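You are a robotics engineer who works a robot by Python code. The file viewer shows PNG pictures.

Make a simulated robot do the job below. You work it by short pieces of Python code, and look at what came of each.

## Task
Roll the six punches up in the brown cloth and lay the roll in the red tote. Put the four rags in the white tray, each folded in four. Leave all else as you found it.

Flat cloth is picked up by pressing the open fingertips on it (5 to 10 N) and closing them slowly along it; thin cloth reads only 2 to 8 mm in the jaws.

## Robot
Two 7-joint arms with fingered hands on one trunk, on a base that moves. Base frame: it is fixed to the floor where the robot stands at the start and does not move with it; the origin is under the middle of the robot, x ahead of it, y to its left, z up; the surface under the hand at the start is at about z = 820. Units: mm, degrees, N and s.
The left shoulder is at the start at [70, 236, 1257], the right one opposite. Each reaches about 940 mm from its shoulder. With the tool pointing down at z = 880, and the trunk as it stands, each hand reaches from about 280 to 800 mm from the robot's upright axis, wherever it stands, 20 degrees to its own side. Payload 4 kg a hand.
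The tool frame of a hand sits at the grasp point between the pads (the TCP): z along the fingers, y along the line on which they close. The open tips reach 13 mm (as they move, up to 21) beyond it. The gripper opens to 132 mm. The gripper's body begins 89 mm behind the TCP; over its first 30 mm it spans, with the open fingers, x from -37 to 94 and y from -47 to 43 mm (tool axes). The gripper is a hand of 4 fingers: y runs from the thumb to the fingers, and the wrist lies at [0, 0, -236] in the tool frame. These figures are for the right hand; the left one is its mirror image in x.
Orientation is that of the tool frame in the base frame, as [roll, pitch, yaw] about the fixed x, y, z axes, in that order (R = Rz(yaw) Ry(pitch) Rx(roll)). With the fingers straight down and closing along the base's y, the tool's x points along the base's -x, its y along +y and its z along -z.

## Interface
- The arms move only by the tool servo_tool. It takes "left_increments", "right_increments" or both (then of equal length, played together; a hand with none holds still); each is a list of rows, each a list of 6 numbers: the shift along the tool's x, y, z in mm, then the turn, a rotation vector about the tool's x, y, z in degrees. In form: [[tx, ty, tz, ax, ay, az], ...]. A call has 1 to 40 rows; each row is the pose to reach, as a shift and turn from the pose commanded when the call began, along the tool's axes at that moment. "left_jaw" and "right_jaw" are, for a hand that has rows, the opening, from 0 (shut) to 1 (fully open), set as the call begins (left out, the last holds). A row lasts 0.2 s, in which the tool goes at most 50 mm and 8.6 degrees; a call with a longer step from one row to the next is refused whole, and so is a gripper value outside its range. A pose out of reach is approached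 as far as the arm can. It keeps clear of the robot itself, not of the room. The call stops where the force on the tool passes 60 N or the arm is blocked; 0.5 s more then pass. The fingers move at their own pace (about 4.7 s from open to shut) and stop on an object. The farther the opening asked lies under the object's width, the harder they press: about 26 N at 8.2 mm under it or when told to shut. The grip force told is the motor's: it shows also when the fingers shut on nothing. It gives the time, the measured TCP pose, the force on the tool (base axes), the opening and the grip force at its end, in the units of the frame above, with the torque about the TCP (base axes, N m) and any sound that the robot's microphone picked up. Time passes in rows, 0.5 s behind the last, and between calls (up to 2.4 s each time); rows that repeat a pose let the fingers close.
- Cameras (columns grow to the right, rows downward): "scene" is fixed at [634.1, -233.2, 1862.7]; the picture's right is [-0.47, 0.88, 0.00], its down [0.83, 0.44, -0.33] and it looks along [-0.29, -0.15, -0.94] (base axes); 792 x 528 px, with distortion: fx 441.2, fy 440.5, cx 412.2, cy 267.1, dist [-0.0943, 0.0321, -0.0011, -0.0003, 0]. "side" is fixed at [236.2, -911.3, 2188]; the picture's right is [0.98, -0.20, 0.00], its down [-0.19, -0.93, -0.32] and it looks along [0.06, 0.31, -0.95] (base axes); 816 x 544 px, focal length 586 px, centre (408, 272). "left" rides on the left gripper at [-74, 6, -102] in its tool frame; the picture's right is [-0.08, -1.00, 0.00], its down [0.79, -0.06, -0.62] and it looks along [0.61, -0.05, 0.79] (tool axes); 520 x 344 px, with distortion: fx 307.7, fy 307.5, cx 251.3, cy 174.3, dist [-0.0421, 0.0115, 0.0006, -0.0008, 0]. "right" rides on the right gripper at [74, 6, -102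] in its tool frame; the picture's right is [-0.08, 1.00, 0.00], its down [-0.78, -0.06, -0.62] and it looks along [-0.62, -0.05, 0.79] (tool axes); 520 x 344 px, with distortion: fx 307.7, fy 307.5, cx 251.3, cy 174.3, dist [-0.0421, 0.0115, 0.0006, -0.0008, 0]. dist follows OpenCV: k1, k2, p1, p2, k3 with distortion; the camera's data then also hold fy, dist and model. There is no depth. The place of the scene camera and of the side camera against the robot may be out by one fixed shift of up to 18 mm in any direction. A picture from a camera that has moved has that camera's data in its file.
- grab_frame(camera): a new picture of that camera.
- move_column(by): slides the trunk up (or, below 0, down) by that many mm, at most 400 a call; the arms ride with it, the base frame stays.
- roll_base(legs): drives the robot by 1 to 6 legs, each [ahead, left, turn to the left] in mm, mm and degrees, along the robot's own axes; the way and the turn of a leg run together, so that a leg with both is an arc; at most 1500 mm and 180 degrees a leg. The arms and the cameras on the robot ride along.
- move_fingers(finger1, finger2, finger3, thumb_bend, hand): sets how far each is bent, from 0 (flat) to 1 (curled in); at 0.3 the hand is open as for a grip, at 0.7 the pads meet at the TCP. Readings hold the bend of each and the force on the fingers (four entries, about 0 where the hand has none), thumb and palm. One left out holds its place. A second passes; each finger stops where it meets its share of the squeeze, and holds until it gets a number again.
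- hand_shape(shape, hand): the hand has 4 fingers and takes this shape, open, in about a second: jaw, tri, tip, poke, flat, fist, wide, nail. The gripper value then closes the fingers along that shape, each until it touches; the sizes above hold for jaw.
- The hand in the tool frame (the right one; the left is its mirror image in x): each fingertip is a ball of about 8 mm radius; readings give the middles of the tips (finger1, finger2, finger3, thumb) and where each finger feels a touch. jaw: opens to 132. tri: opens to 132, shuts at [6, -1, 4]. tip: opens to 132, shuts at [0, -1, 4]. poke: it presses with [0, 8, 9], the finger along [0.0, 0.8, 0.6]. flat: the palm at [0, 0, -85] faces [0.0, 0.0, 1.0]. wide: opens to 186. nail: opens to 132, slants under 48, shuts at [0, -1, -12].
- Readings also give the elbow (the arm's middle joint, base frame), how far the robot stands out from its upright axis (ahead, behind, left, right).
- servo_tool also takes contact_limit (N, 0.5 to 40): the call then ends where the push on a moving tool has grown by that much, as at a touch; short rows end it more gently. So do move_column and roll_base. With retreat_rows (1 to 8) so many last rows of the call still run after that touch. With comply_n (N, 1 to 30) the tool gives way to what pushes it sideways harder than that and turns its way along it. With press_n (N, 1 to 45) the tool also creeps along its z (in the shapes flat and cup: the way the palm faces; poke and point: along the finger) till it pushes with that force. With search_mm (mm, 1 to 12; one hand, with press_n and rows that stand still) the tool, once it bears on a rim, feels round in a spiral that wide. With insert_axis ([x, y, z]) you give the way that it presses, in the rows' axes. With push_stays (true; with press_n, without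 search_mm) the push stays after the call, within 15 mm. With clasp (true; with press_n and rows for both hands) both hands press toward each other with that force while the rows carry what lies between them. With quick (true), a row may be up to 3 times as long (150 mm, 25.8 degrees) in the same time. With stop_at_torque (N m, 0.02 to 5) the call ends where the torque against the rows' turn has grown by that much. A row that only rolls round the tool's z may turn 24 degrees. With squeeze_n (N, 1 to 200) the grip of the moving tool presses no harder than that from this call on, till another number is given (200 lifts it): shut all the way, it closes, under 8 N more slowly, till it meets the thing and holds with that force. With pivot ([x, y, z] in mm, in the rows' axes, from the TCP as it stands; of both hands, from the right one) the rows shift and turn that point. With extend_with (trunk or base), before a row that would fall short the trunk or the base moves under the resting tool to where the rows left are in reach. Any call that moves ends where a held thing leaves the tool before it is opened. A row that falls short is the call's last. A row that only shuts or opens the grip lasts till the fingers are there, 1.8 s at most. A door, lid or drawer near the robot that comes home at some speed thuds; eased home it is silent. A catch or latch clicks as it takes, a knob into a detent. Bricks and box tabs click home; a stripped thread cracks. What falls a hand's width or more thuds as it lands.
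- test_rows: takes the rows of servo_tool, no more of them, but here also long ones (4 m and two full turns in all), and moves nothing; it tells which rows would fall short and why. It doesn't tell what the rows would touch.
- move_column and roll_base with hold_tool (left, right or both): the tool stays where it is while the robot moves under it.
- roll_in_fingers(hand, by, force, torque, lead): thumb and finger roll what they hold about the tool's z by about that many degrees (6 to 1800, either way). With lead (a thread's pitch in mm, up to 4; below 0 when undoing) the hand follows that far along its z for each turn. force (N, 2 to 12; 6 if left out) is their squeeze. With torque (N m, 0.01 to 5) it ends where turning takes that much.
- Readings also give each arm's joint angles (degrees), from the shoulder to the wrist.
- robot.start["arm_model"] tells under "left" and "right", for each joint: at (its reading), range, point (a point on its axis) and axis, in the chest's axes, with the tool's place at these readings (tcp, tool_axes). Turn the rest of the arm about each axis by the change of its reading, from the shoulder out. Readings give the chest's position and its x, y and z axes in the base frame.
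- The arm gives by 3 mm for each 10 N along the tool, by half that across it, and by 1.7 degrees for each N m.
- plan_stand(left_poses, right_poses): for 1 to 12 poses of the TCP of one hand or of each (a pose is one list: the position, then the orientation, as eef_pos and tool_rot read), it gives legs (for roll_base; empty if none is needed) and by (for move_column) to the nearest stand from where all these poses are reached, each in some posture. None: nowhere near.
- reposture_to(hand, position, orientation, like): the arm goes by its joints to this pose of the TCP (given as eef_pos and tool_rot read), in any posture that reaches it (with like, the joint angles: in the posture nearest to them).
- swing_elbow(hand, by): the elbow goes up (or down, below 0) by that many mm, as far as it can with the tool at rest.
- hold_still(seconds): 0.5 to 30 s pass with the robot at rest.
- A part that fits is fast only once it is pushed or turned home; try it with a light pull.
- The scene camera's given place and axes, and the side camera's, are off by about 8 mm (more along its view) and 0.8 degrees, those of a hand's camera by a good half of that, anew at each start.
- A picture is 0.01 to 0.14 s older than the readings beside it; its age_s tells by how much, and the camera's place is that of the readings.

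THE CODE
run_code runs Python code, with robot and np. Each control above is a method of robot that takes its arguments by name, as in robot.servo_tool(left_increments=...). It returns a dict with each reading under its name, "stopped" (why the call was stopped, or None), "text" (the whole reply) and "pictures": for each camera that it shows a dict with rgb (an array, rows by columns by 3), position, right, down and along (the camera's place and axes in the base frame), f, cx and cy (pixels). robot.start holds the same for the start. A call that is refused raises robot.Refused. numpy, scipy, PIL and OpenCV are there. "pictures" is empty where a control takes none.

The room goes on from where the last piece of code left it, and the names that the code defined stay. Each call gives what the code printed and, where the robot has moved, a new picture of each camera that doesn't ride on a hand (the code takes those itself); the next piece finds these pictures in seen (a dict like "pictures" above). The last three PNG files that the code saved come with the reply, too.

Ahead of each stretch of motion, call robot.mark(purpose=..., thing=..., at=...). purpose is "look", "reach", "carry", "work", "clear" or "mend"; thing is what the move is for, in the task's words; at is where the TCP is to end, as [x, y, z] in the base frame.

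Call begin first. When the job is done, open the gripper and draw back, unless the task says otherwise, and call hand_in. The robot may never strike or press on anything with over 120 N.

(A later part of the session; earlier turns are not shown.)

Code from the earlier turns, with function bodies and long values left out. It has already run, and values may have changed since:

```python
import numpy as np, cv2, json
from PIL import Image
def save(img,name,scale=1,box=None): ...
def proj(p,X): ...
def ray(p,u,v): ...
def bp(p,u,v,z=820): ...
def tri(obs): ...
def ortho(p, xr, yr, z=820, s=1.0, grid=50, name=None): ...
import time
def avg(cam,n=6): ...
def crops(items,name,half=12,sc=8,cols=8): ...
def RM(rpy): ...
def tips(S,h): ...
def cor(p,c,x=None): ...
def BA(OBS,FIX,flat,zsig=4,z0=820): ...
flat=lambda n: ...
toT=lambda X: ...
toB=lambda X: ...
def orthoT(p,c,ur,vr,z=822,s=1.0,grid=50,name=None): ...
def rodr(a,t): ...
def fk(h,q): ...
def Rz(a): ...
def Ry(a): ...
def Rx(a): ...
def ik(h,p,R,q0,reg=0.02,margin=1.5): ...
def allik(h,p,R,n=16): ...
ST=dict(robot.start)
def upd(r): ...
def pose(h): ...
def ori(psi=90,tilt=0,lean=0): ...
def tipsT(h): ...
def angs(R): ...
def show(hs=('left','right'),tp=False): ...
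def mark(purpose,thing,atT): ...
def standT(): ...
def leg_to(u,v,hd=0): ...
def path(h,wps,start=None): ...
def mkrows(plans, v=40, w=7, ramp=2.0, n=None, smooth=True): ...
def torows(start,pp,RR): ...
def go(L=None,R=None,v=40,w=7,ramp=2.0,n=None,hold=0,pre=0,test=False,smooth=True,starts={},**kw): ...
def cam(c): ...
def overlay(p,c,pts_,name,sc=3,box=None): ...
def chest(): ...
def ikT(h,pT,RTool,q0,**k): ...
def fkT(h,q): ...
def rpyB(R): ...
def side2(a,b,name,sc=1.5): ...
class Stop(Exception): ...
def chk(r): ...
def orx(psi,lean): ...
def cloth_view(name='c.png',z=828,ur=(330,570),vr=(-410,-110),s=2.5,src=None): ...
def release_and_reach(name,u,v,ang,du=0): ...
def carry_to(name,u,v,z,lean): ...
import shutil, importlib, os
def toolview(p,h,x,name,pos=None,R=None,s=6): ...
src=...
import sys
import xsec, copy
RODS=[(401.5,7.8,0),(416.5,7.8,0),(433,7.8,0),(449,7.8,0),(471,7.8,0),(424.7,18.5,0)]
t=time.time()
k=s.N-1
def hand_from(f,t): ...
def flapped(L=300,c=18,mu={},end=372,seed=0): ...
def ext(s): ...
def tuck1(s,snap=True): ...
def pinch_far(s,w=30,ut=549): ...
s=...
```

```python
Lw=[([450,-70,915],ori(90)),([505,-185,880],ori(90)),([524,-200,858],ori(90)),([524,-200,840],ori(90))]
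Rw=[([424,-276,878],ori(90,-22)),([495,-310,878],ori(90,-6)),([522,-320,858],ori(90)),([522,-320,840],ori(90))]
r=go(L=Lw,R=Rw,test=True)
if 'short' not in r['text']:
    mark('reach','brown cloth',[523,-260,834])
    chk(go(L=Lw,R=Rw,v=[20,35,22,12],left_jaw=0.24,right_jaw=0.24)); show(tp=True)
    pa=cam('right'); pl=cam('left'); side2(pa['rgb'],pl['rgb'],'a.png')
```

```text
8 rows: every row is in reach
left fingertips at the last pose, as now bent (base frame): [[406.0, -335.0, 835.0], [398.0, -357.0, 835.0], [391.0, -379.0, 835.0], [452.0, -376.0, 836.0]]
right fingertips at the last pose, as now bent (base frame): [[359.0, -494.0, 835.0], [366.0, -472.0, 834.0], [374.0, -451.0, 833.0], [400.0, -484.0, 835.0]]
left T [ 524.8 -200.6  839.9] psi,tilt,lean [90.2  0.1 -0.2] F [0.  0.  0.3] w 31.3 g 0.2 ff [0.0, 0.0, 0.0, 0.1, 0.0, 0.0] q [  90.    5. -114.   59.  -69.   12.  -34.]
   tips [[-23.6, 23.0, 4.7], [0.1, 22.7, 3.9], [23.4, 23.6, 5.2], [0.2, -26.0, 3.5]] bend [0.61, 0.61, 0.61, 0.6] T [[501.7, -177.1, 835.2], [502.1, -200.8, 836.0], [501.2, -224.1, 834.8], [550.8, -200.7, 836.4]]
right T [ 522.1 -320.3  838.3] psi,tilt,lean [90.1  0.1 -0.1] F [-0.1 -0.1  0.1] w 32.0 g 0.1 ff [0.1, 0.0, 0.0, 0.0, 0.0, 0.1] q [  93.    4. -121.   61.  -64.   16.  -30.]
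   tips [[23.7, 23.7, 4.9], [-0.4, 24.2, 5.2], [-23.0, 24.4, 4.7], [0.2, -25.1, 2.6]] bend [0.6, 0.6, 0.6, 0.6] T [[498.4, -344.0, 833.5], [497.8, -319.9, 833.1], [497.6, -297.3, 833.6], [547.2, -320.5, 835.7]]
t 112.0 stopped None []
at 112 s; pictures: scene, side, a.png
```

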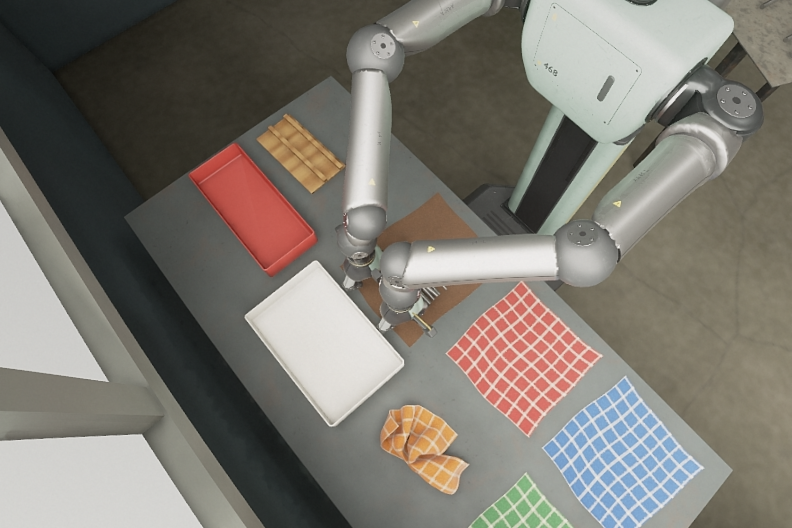

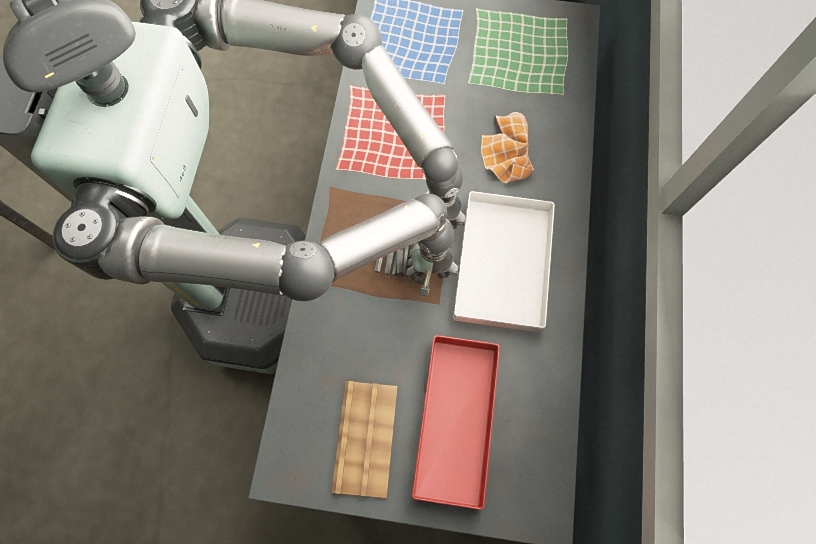

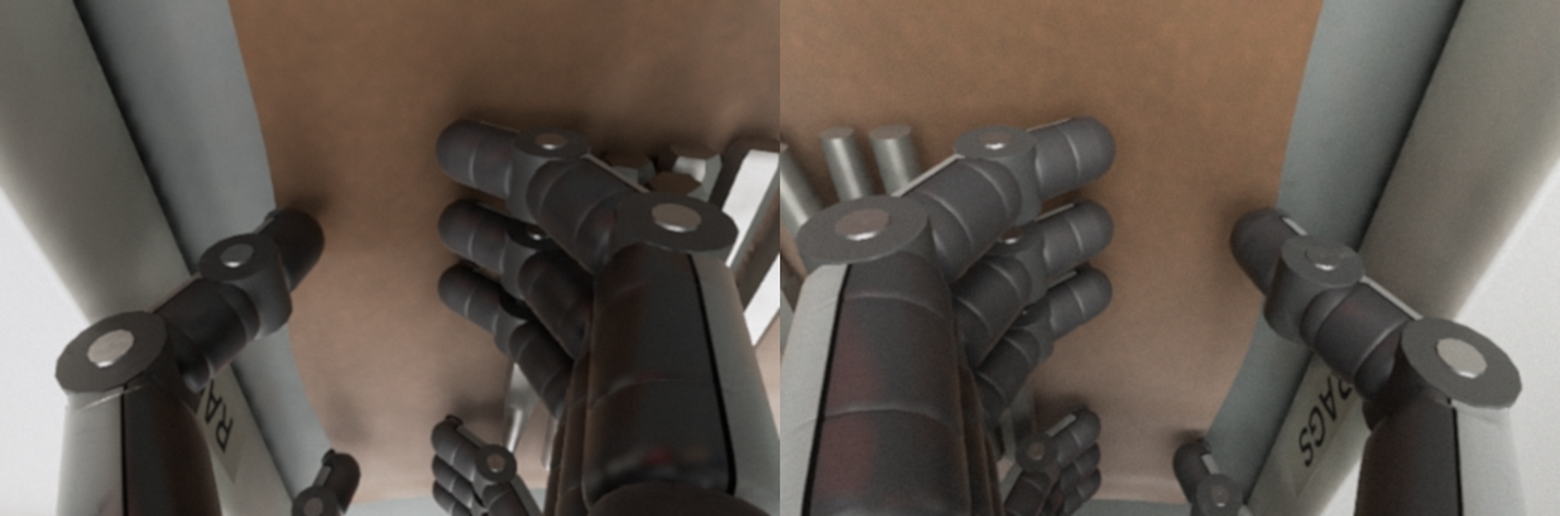

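```python
def still(hs,n,**kw):
    return upd(robot.servo_tool(**{h+'_increments':[[0.]*6]*n for h in hs},**kw))
def handpics(name='a.png',sc=1.5):
    pa=cam('right'); pl=cam('left'); side2(pa['rgb'],pl['rgb'],name,sc); return pa,pl
mark('work','brown cloth',[508,-260,834])
chk(still(['left','right'],5,press_n=7)); show(tp=True)
handpics('a.png')
rows=[[0,2.4*min(i+1,6),0,0,0,0] for i in range(8)]
r=chk(upd(robot.servo_tool(left_increments=rows,right_increments=rows,left_jaw=0,right_jaw=0,press_n=7,squeeze_n=20))); show(tp=True)
handpics('b.png')
```

```text
left T [ 523.7 -200.6  831.8] psi,tilt,lean [90.2 -0.1 -0.2] F [0.  0.5 7.9] w 31.6 g 0.1 ff [0.0, 0.0, 0.0, 0.0, 0.1, 0.0] q [  89.    5. -114.   58.  -68.   12.  -34.]
   tips [[-23.6, 23.0, 4.7], [0.1, 22.7, 3.9], [23.4, 23.6, 5.2], [0.2, -26.0, 3.5]] bend [0.61, 0.61, 0.61, 0.61] T [[500.6, -177.1, 827.0], [501.0, -200.8, 827.9], [500.2, -224.1, 826.6], [549.7, -200.7, 828.3]]
right T [ 522.5 -320.7  834.1] psi,tilt,lean [90.1  0.1 -0. ] F [-0.2  0.2  7.3] w 32.6 g 0.1 ff [0.0, 0.0, 0.0, 0.0, 0.0, 0.0] q [  92.    4. -121.   60.  -64.   17.  -31.]
   tips [[23.3, 23.0, 5.1], [-0.4, 24.2, 5.2], [-23.0, 24.4, 4.7], [0.2, -25.1, 2.6]] bend [0.61, 0.6, 0.61, 0.6] T [[499.5, -344.0, 829.0], [498.3, -320.3, 828.9], [498.1, -297.7, 829.4], [547.6, -320.8, 831.5]]
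t 113.2 stopped None []
left T [ 509.7 -201.2  832.8] psi,tilt,lean [90.3 -0.1 -0.2] F [-0.5 -0.6  9.3] w 0.0 g 19.3 ff [0.1, 0.1, 0.0, 0.0, 0.0, 0.0] q [  89.    7. -113.   63.  -68.   10.  -32.]
   tips [[-22.8, 1.0, 5.1], [0.3, 6.9, 6.0], [23.1, 1.7, 3.7], [-0.6, -7.5, 3.8]] bend [0.72, 0.7, 0.72, 0.7] T [[508.6, -178.5, 827.6], [502.8, -201.6, 826.8], [508.1, -224.4, 829.2], [517.2, -200.6, 829.0]]
right T [ 507.2 -320.   834.5] psi,tilt,lean [90.2  0.   0.1] F [-2.6  0.3  6.9] w 0.0 g 7.1 ff [0.0, 0.0, 0.1, 0.0, 0.0, 0.0] q [  92.    6. -120.   65.  -64.   14.  -28.]
   tips [[23.0, 2.1, 5.1], [0.6, 8.6, 4.3], [-22.8, 2.0, 6.0], [-0.2, -10.4, 3.4]] bend [0.72, 0.7, 0.72, 0.69] T [[505.2, -343.0, 829.4], [498.6, -320.6, 830.2], [505.1, -297.2, 828.5], [517.6, -319.8, 831.1]]
t 115.3 stopped None []
at 116 s; pictures: scene, side, a.png, b.png
```

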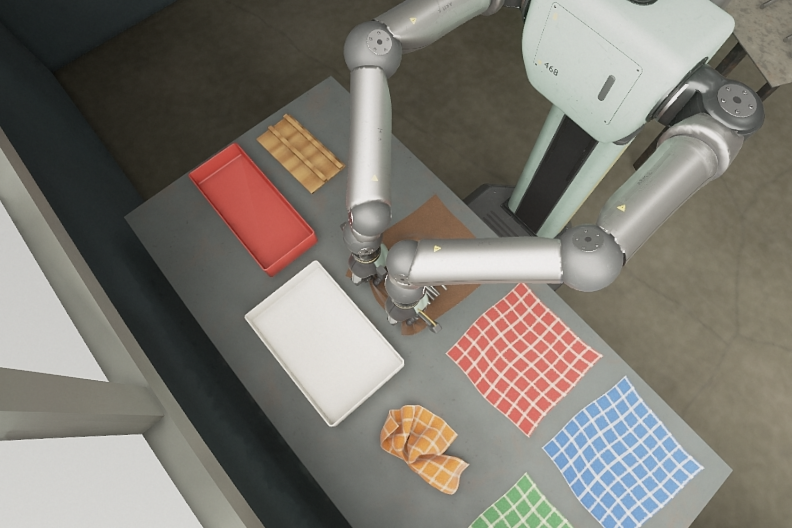

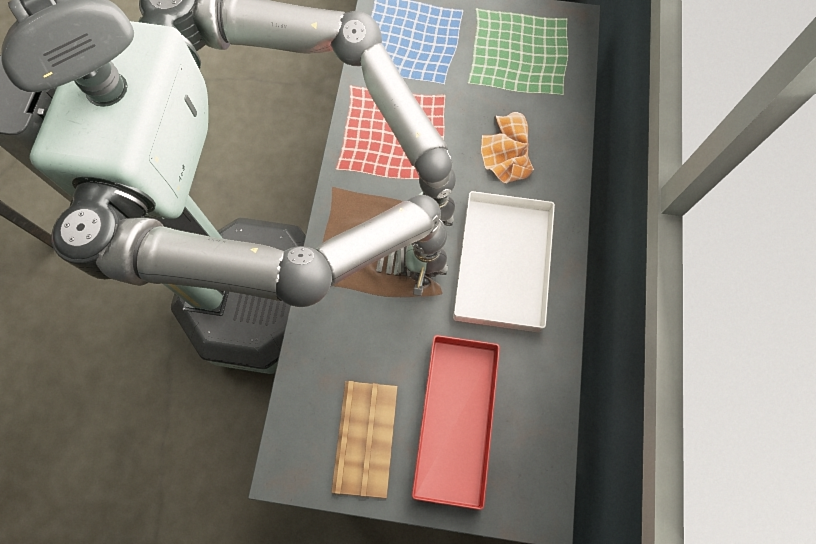

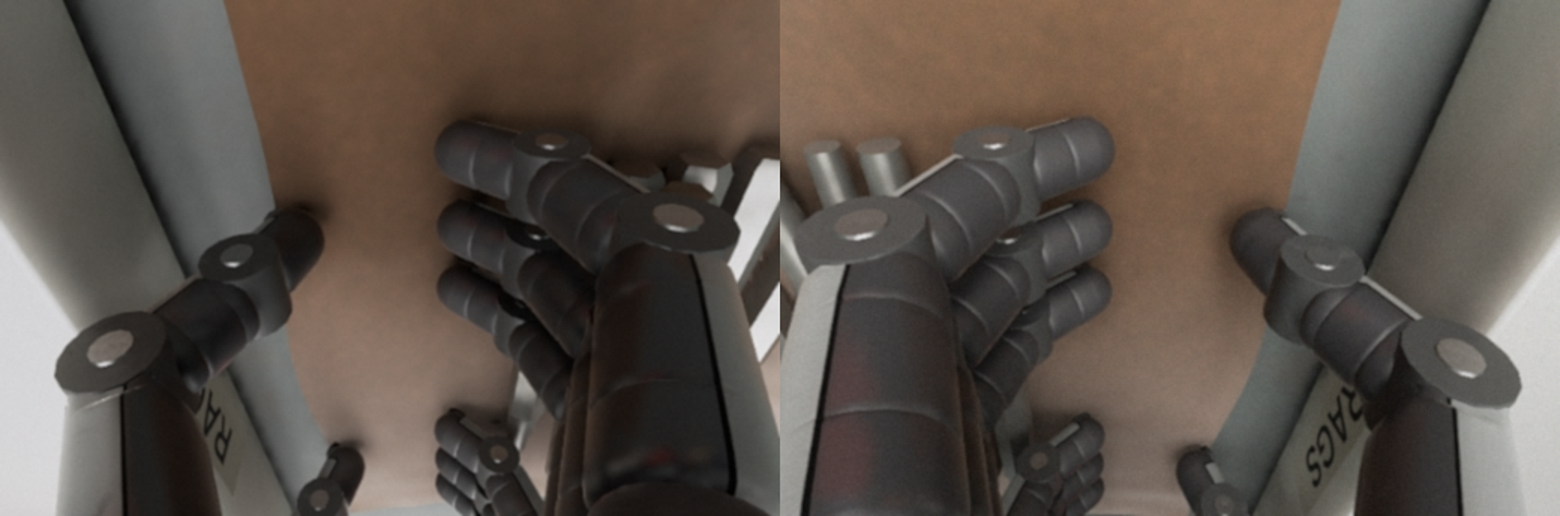

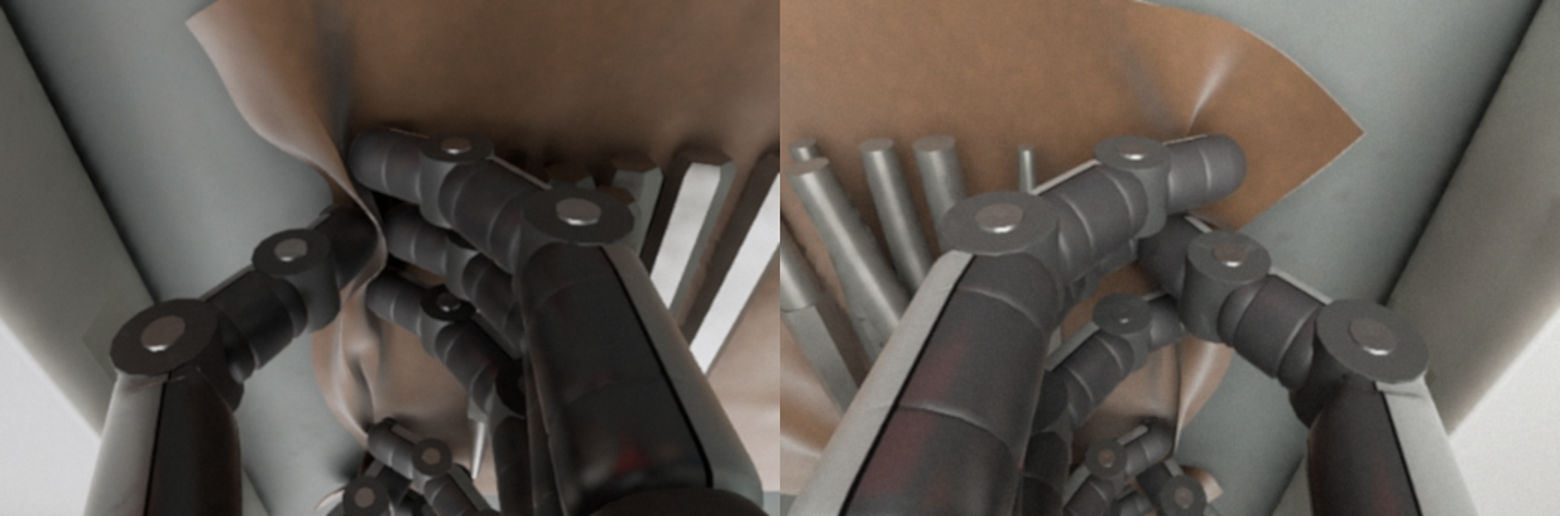

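```python
pl=avg('left',4); pr=avg('right',4)
def gam(img,g=0.7): return (255*(img/255.)**g).astype(np.uint8)
save(gam(pl['rgb']),'a.png',4,(100,0,450,344)); save(gam(pr['rgb']),'b.png',4,(80,0,430,344))
cloth_view(ur=(330,600),s=2.5)
print(ST['text'])
```

```text
time_s: 115.3
left_eef_pos: [411.4, -362.0, 832.8]
left_tool_rot: [-179.9, -0.2, -109.5]
left_force: [-0.7, -0.4, 9.3]
left_mean force: [-0.75, -0.17, 9.12]
left_ft_torque: [0.04, 0.0, 0.0]
left_width: 0.0
left_grip_force: 19.3
left_shape: jaw
left_bend: [0.72, 0.7, 0.72, 0.7]
left_finger forces: [0.1, 0.1, 0.0, 0.0, 0.0, 0.0]
left_fingertips: [[-22.8, 1.0, 5.1], [0.3, 6.9, 6.0], [23.1, 1.7, 3.7], [-0.6, -7.5, 3.8]]
left_joint angles: [89.1, 6.9, -113.1, 62.8, -68.4, 9.5, -31.6]
left_elbow: [293.9, -117.2, 1242.9]
right_eef_pos: [368.8, -472.9, 834.5]
right_tool_rot: [180.0, 0.1, -109.6]
right_force: [-2.3, 1.2, 6.9]
right_mean force: [-1.16, 0.41, 6.89]
right_ft_torque: [0.14, -0.02, 0.06]
right_width: 0.0
right_grip_force: 7.1
right_shape: jaw
right_bend: [0.72, 0.7, 0.72, 0.69]
right_finger forces: [0.0, 0.0, 0.1, 0.0, 0.0, 0.0]
right_fingertips: [[23.0, 2.1, 5.1], [0.6, 8.6, 4.3], [-22.8, 2.0, 6.0], [-0.2, -10.4, 3.4]]
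right_joint angles: [92.5, 6.0, -119.7, 65.3, -63.7, 14.1, -28.5]
right_elbow: [125.0, -581.0, 1261.1]
left joints allow a turn about the tool's z of: [20.0, -210.0]
right joints allow a turn about the tool's z of: [210.0, -160.0]
trunk travel left (down, up): [-740.0, 200.0]
robot x, y, heading: [-184.8, -205.8, -20.2]
stands out: [670.0, 290.0, 330.0, 330.0]
chest position: [-180.8, -208.4, 1260.9]
chest axes: [[0.9392, -0.3434, -0.0025], [0.3434, 0.9392, 0.0001], [0.0023, -0.0009, 1.0]]
at 116 s; pictures: a.png, b.png, c.png
```

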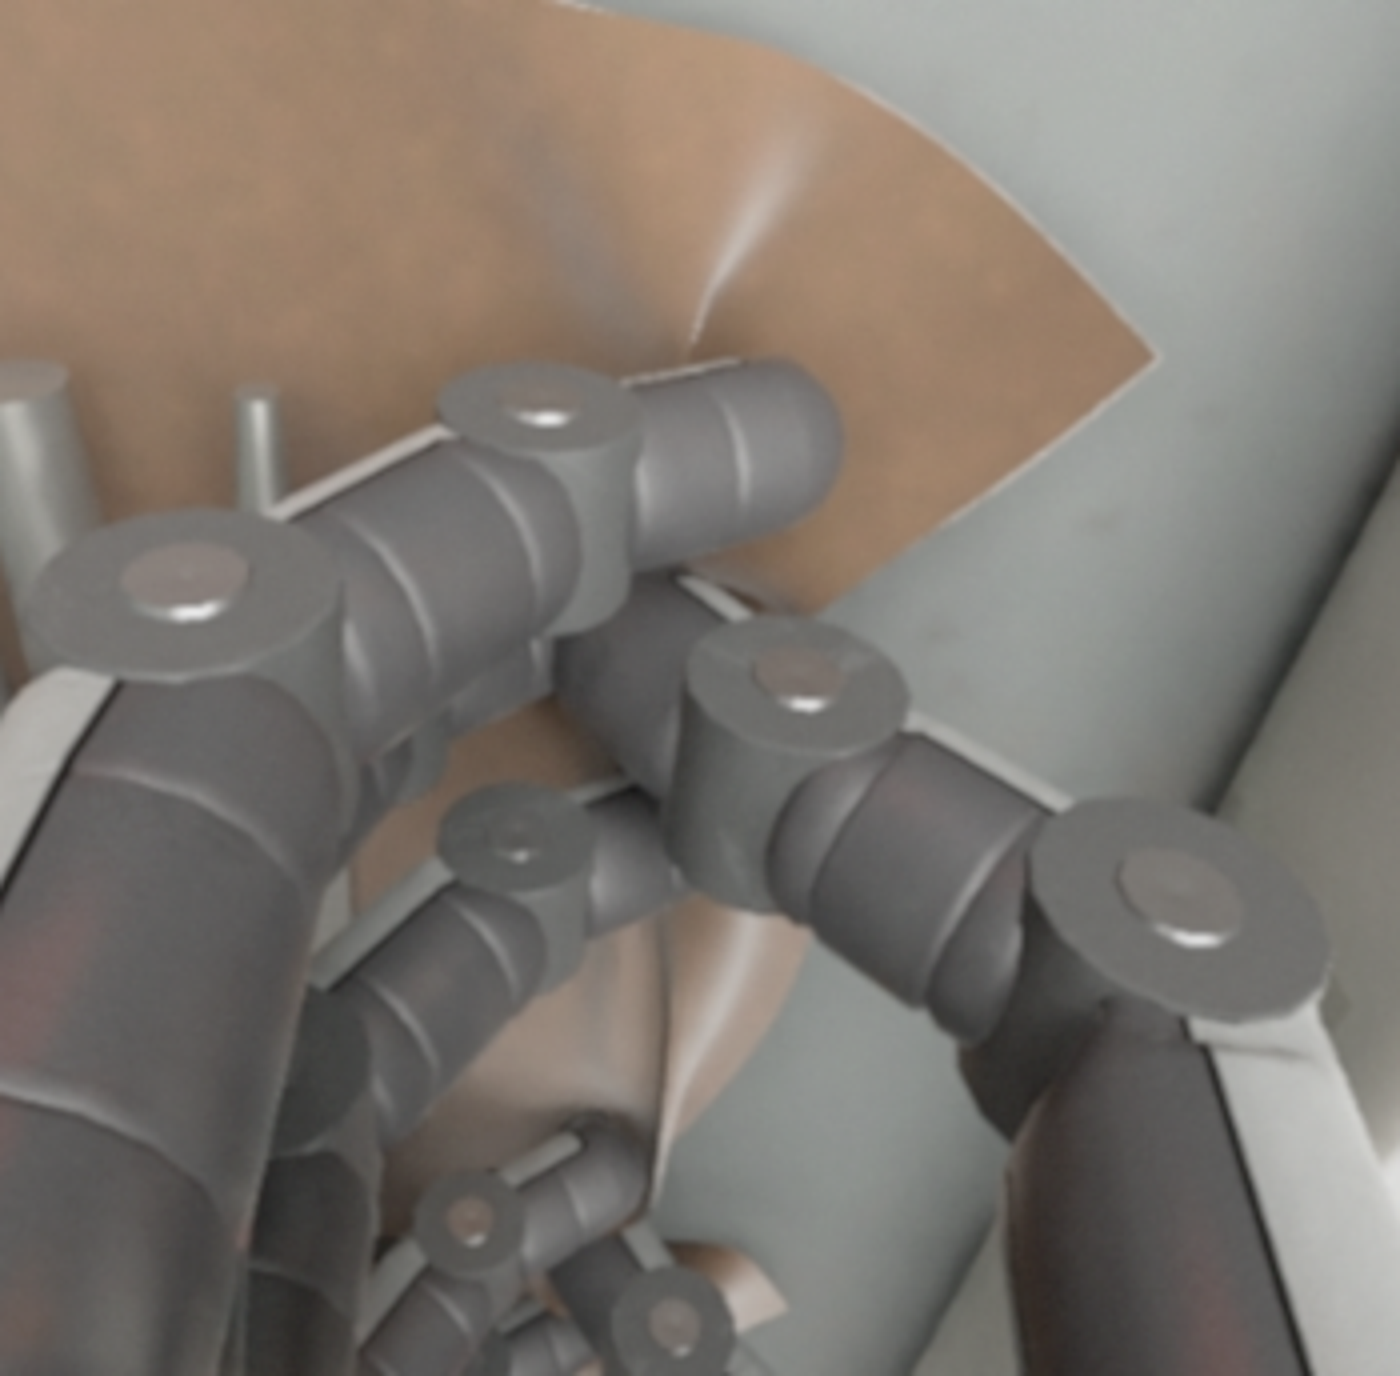

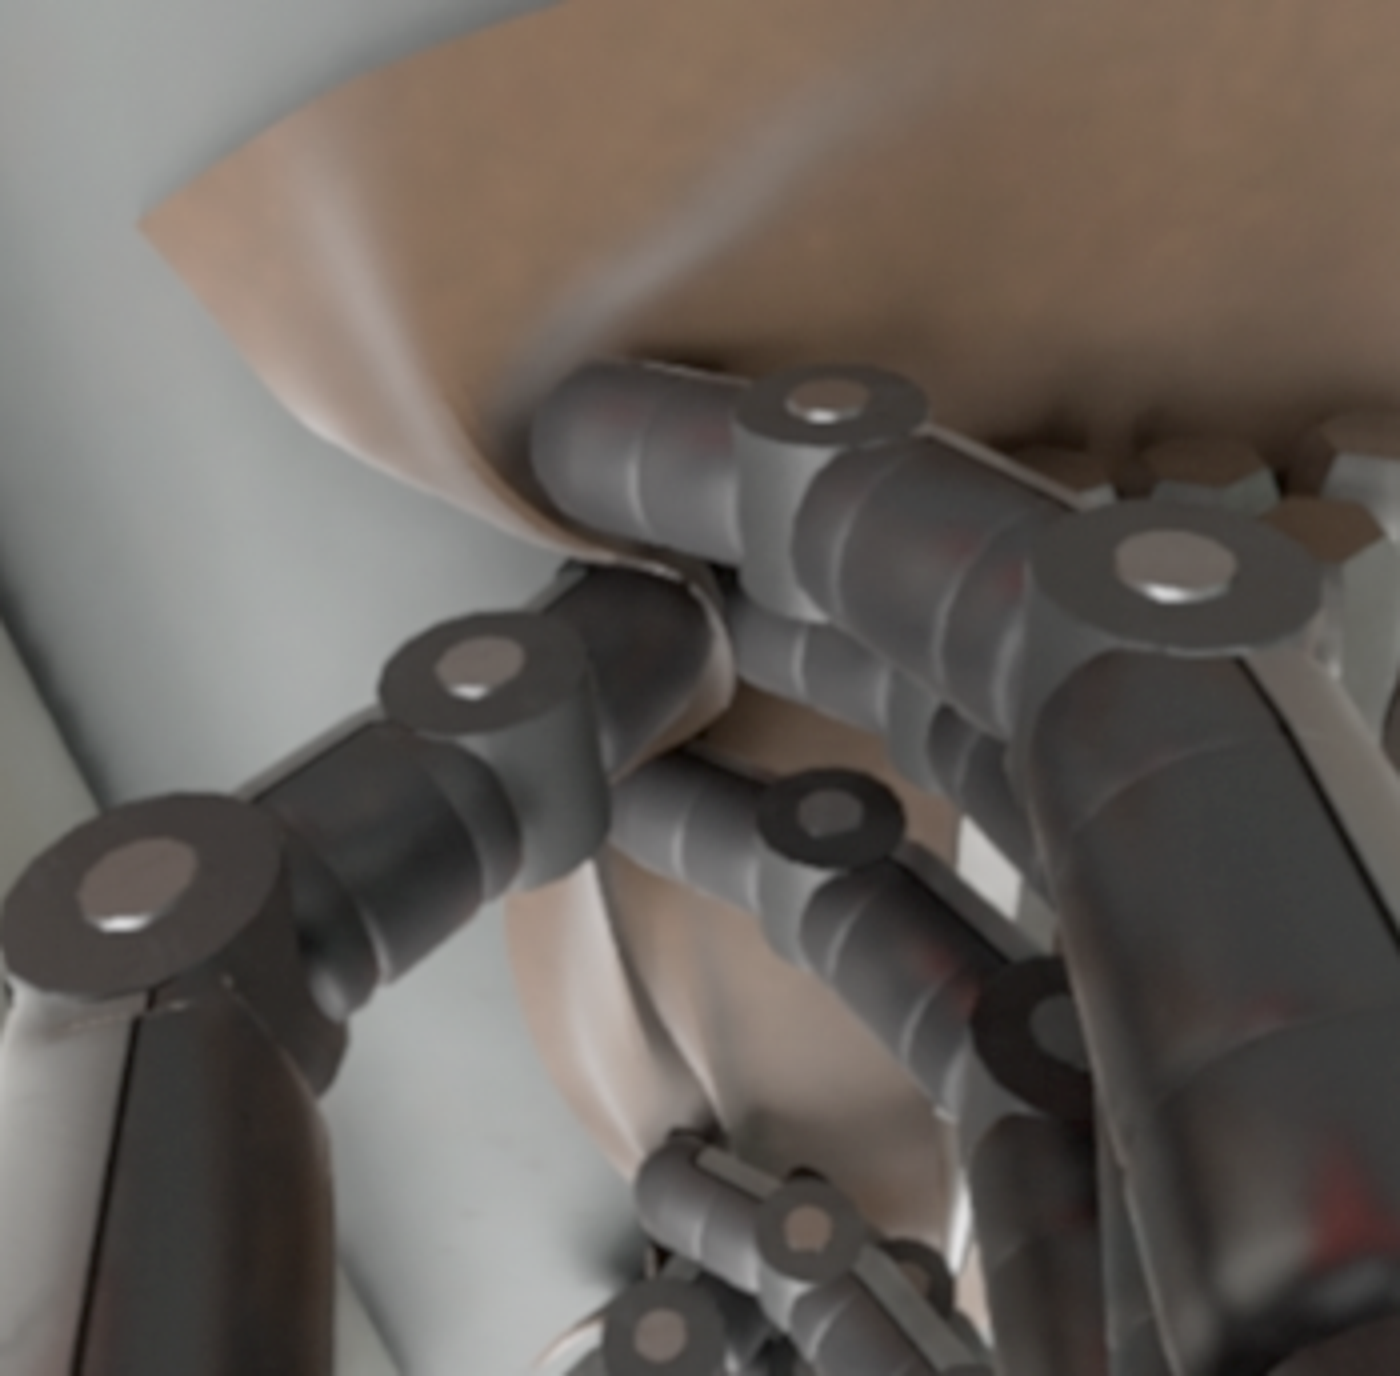

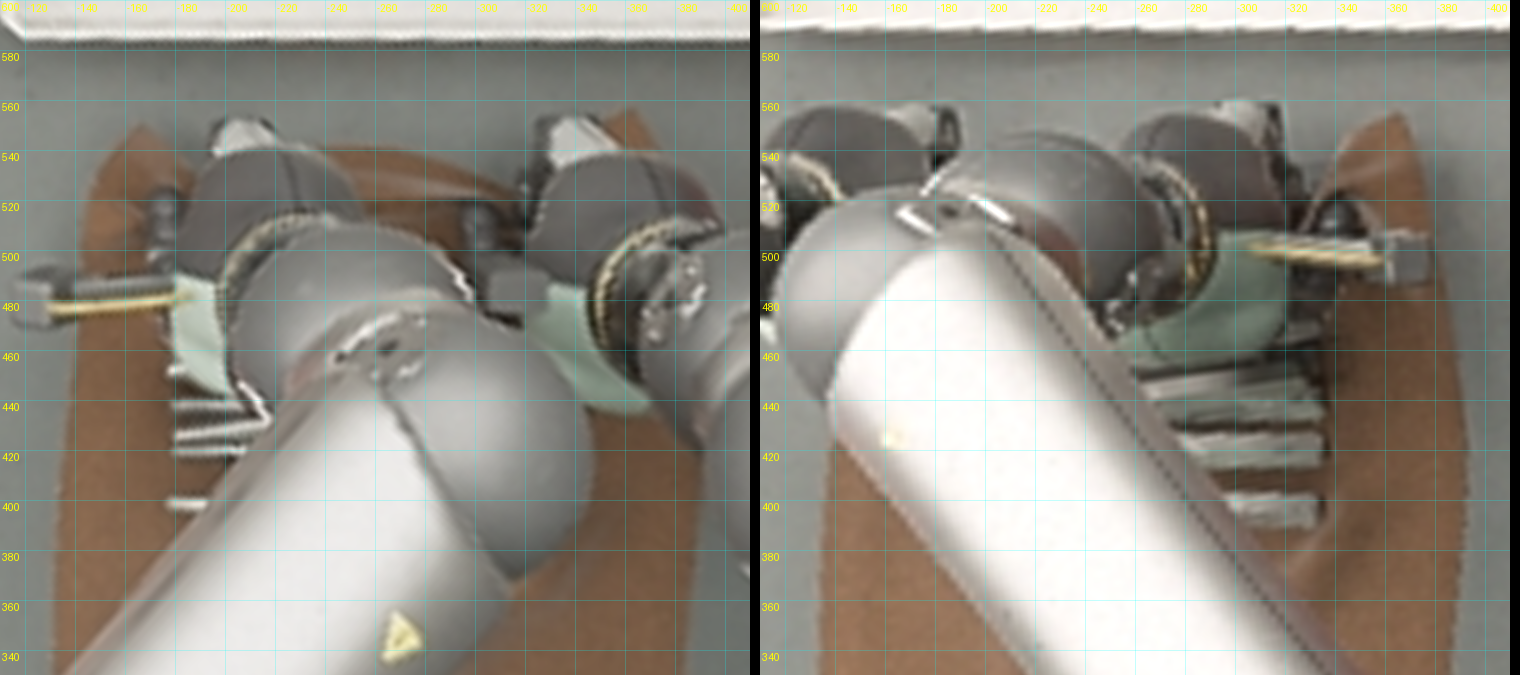

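```python
mark('work','brown cloth',[502,-260,850])
pL,RL=pose('left'); pR,RR=pose('right')
chk(go(L=[(pL+[-4,0,17],ori(90,-2))],R=[(pR+[-3,0,16],ori(90,-2))],v=6,ramp=1)); show(tp=True)
pl=cam('left'); pr=cam('right')
save(gam(pl['rgb']),'a.png',3); save(gam(pr['rgb']),'b.png',3)
```

```text
left T [ 505.9 -201.2  845.6] psi,tilt,lean [89.9 -1.6 -0. ] F [ 0.  -0.1  0. ] w 0.0 g 17.5 ff [0.1, 0.0, 0.0, 0.1, 0.1, 0.1] q [  91.    9. -112.   68.  -69.    7.  -29.]
   tips [[-23.3, -7.8, 0.7], [0.1, 12.1, 8.4], [23.3, -7.2, 1.2], [-0.6, 2.7, 0.1]] bend [0.77, 0.67, 0.77, 0.71] T [[513.7, -178.0, 845.1], [494.0, -201.3, 836.9], [513.1, -224.6, 844.6], [503.2, -200.6, 845.4]]
right T [ 504.6 -321.6  846.6] psi,tilt,lean [89.9 -1.7 -0.1] F [-0.8  0.5 -0.6] w 0.0 g 19.9 ff [0.0, 0.0, 0.0, 0.0, 0.0, 0.1] q [  94.    8. -118.   71.  -64.   11.  -26.]
   tips [[22.9, -6.0, 0.9], [0.5, 11.7, 6.3], [-22.3, -6.7, 0.6], [-0.1, -5.4, 2.2]] bend [0.76, 0.68, 0.76, 0.72] T [[510.6, -344.5, 845.9], [493.1, -322.1, 840.0], [511.3, -299.3, 846.2], [510.0, -321.5, 844.6]]
t 117.5 stopped None []
at 118 s; pictures: scene, side, a.png, b.png
```

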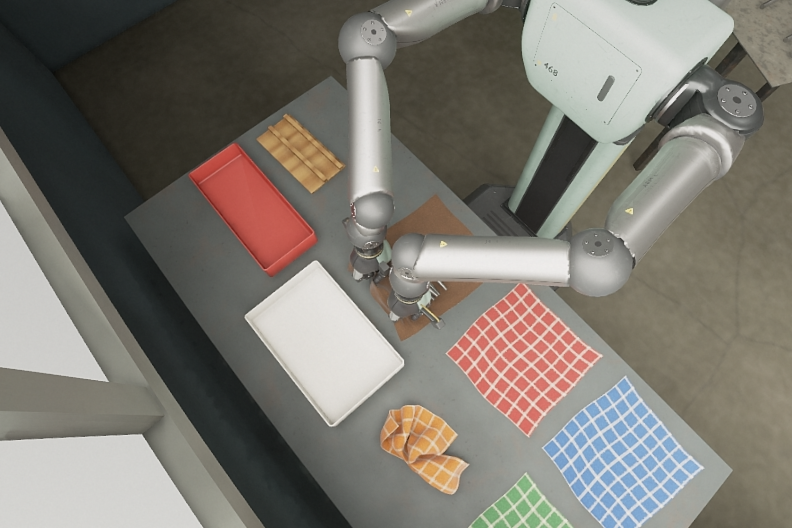

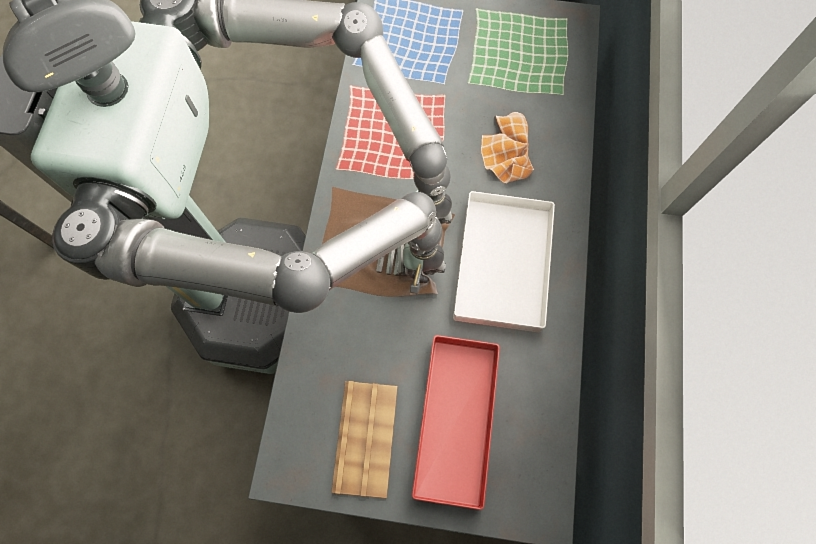

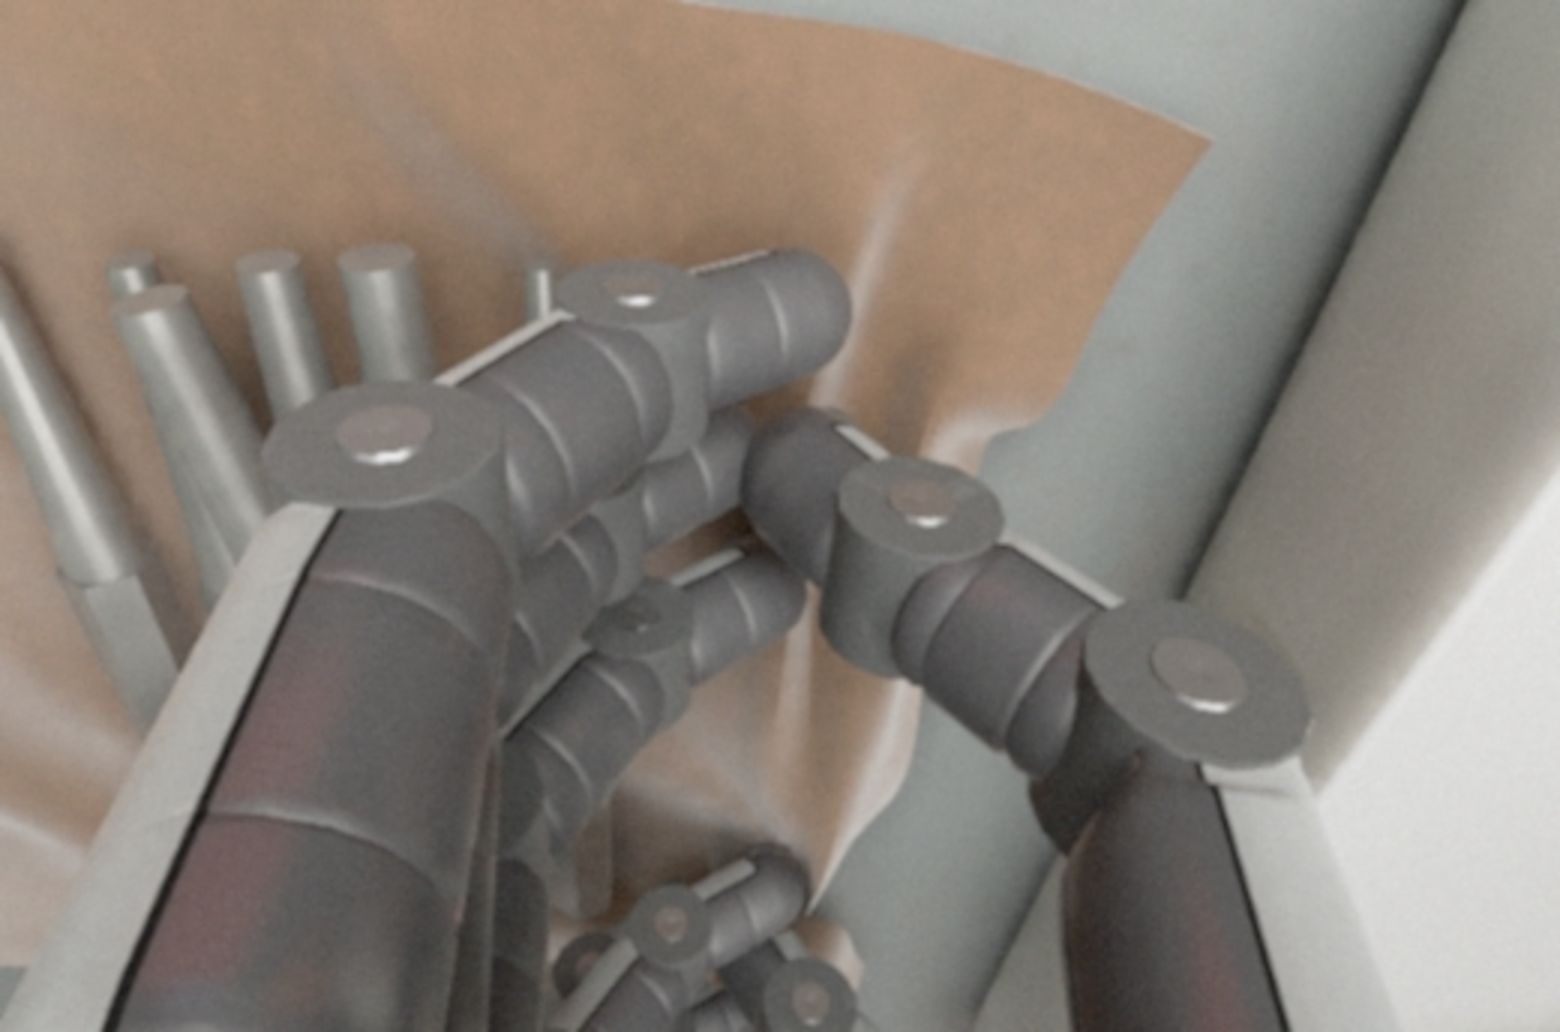

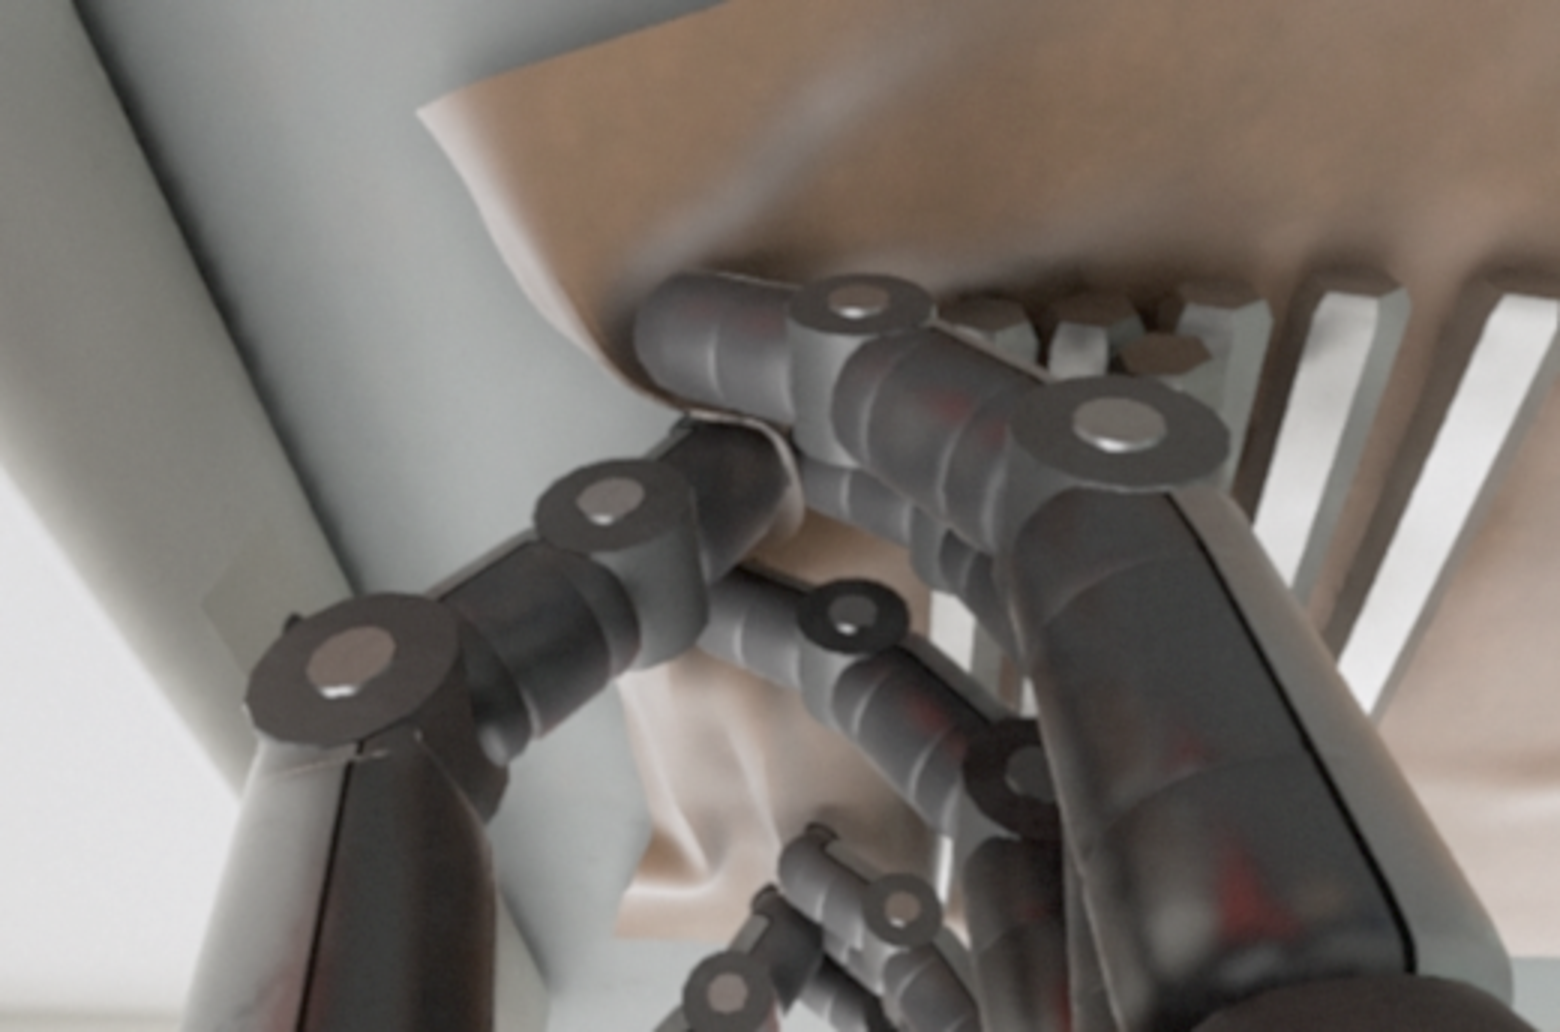

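```python
a=orthoT(pl,'left',(420,600),(-300,-110),z=823,s=4,grid=10); b=orthoT(cam('scene'),'scene',(420,600),(-300,-110),z=823,s=4,grid=10)
im=Image.new('RGB',(a.width*2+10,a.height)); im.paste(a,(0,0)); im.paste(b,(a.width+10,0)); im.save('a.png')
print(ST['left_ft_torque'],ST['right_ft_torque'])
```

```text
[0.01, 0.0, 0.0] [-0.02, 0.01, 0.01]
at 121 s; pictures: a.png
```

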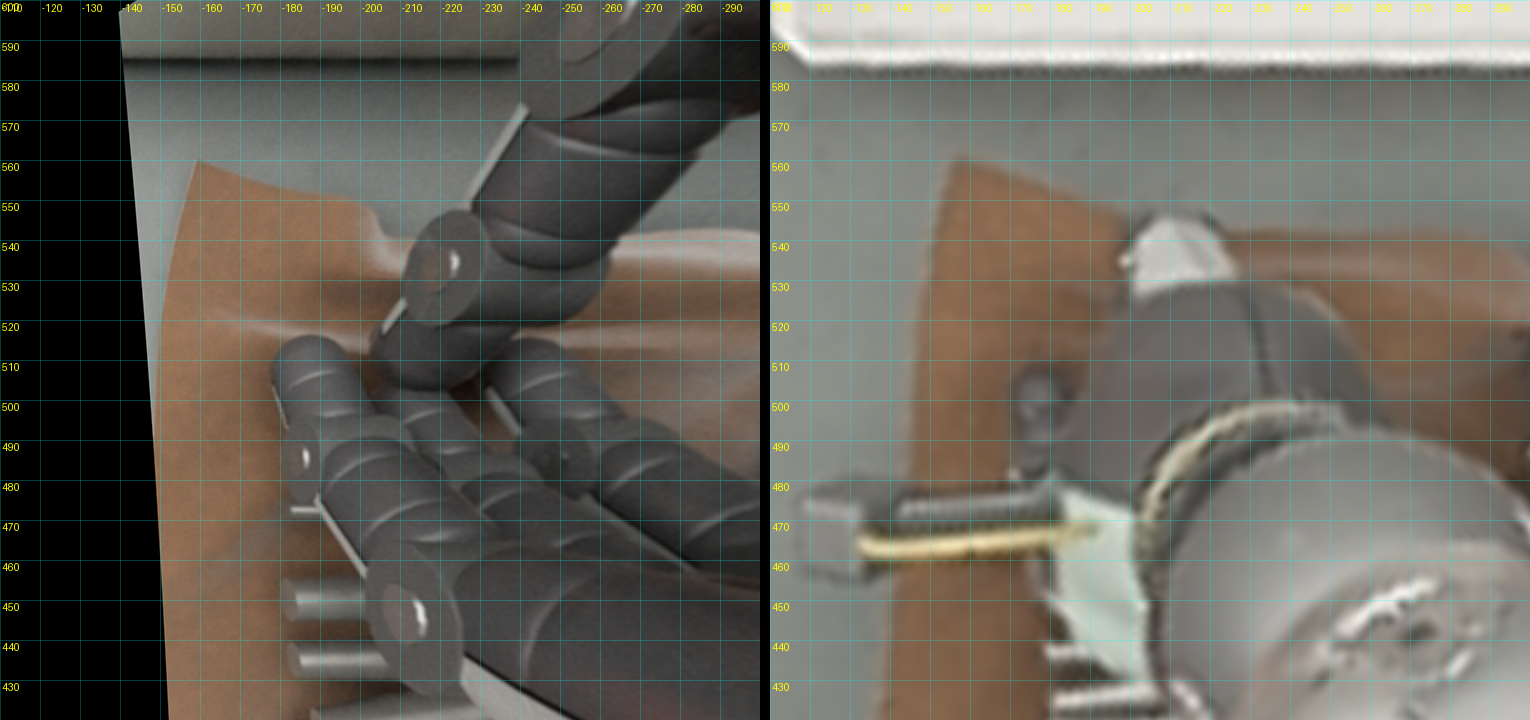

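```python
mark('mend','brown cloth',[521,-192,832])
chk(go(L=[([521,-192,846],ori(90,-2)),([521,-192,838],ori(90,-2))],n=7,left_jaw=0.24))
chk(still(['left'],4,press_n=8)); show(tp=True); print('torque T',toT(ST['left_ft_torque']).round(3))
pl=cam('left'); save(gam(pl['rgb']),'a.png',3)
```

```text
left T [ 521.4 -191.7  832.3] psi,tilt,lean [89.9 -2.   0.1] F [-0.6  1.2  8.9] w 32.6 g 0.1 ff [0.1, 0.0, 0.0, 0.1, 0.1, 0.1] q [  89.    8. -113.   63.  -68.    8.  -32.]
   tips [[-23.1, 23.5, 4.0], [0.1, 23.0, 5.1], [23.1, 22.4, 4.6], [0.4, -25.5, 3.2]] bend [0.61, 0.61, 0.61, 0.6] T [[498.1, -168.6, 827.5], [498.6, -191.8, 826.4], [499.1, -214.8, 826.9], [547.0, -192.2, 830.0]]
right T [ 504.3 -320.6  846.5] psi,tilt,lean [89.9 -1.7 -0.1] F [-0.6  0.2 -0.5] w 0.0 g 19.4 ff [0.0, 0.0, 0.1, 0.0, 0.0, 0.0] q [  94.    8. -118.   70.  -64.   11.  -26.]
   tips [[22.9, -6.0, 0.9], [0.5, 11.7, 6.3], [-22.3, -6.7, 0.6], [-0.1, -5.4, 2.2]] bend [0.76, 0.68, 0.76, 0.72] T [[510.3, -343.5, 845.8], [492.8, -321.1, 839.9], [511.1, -298.3, 846.1], [509.8, -320.5, 844.5]]
t 124.7 stopped None []
torque T [-0.014  0.186 -0.01 ]
at 125 s; pictures: scene, side, a.png
```

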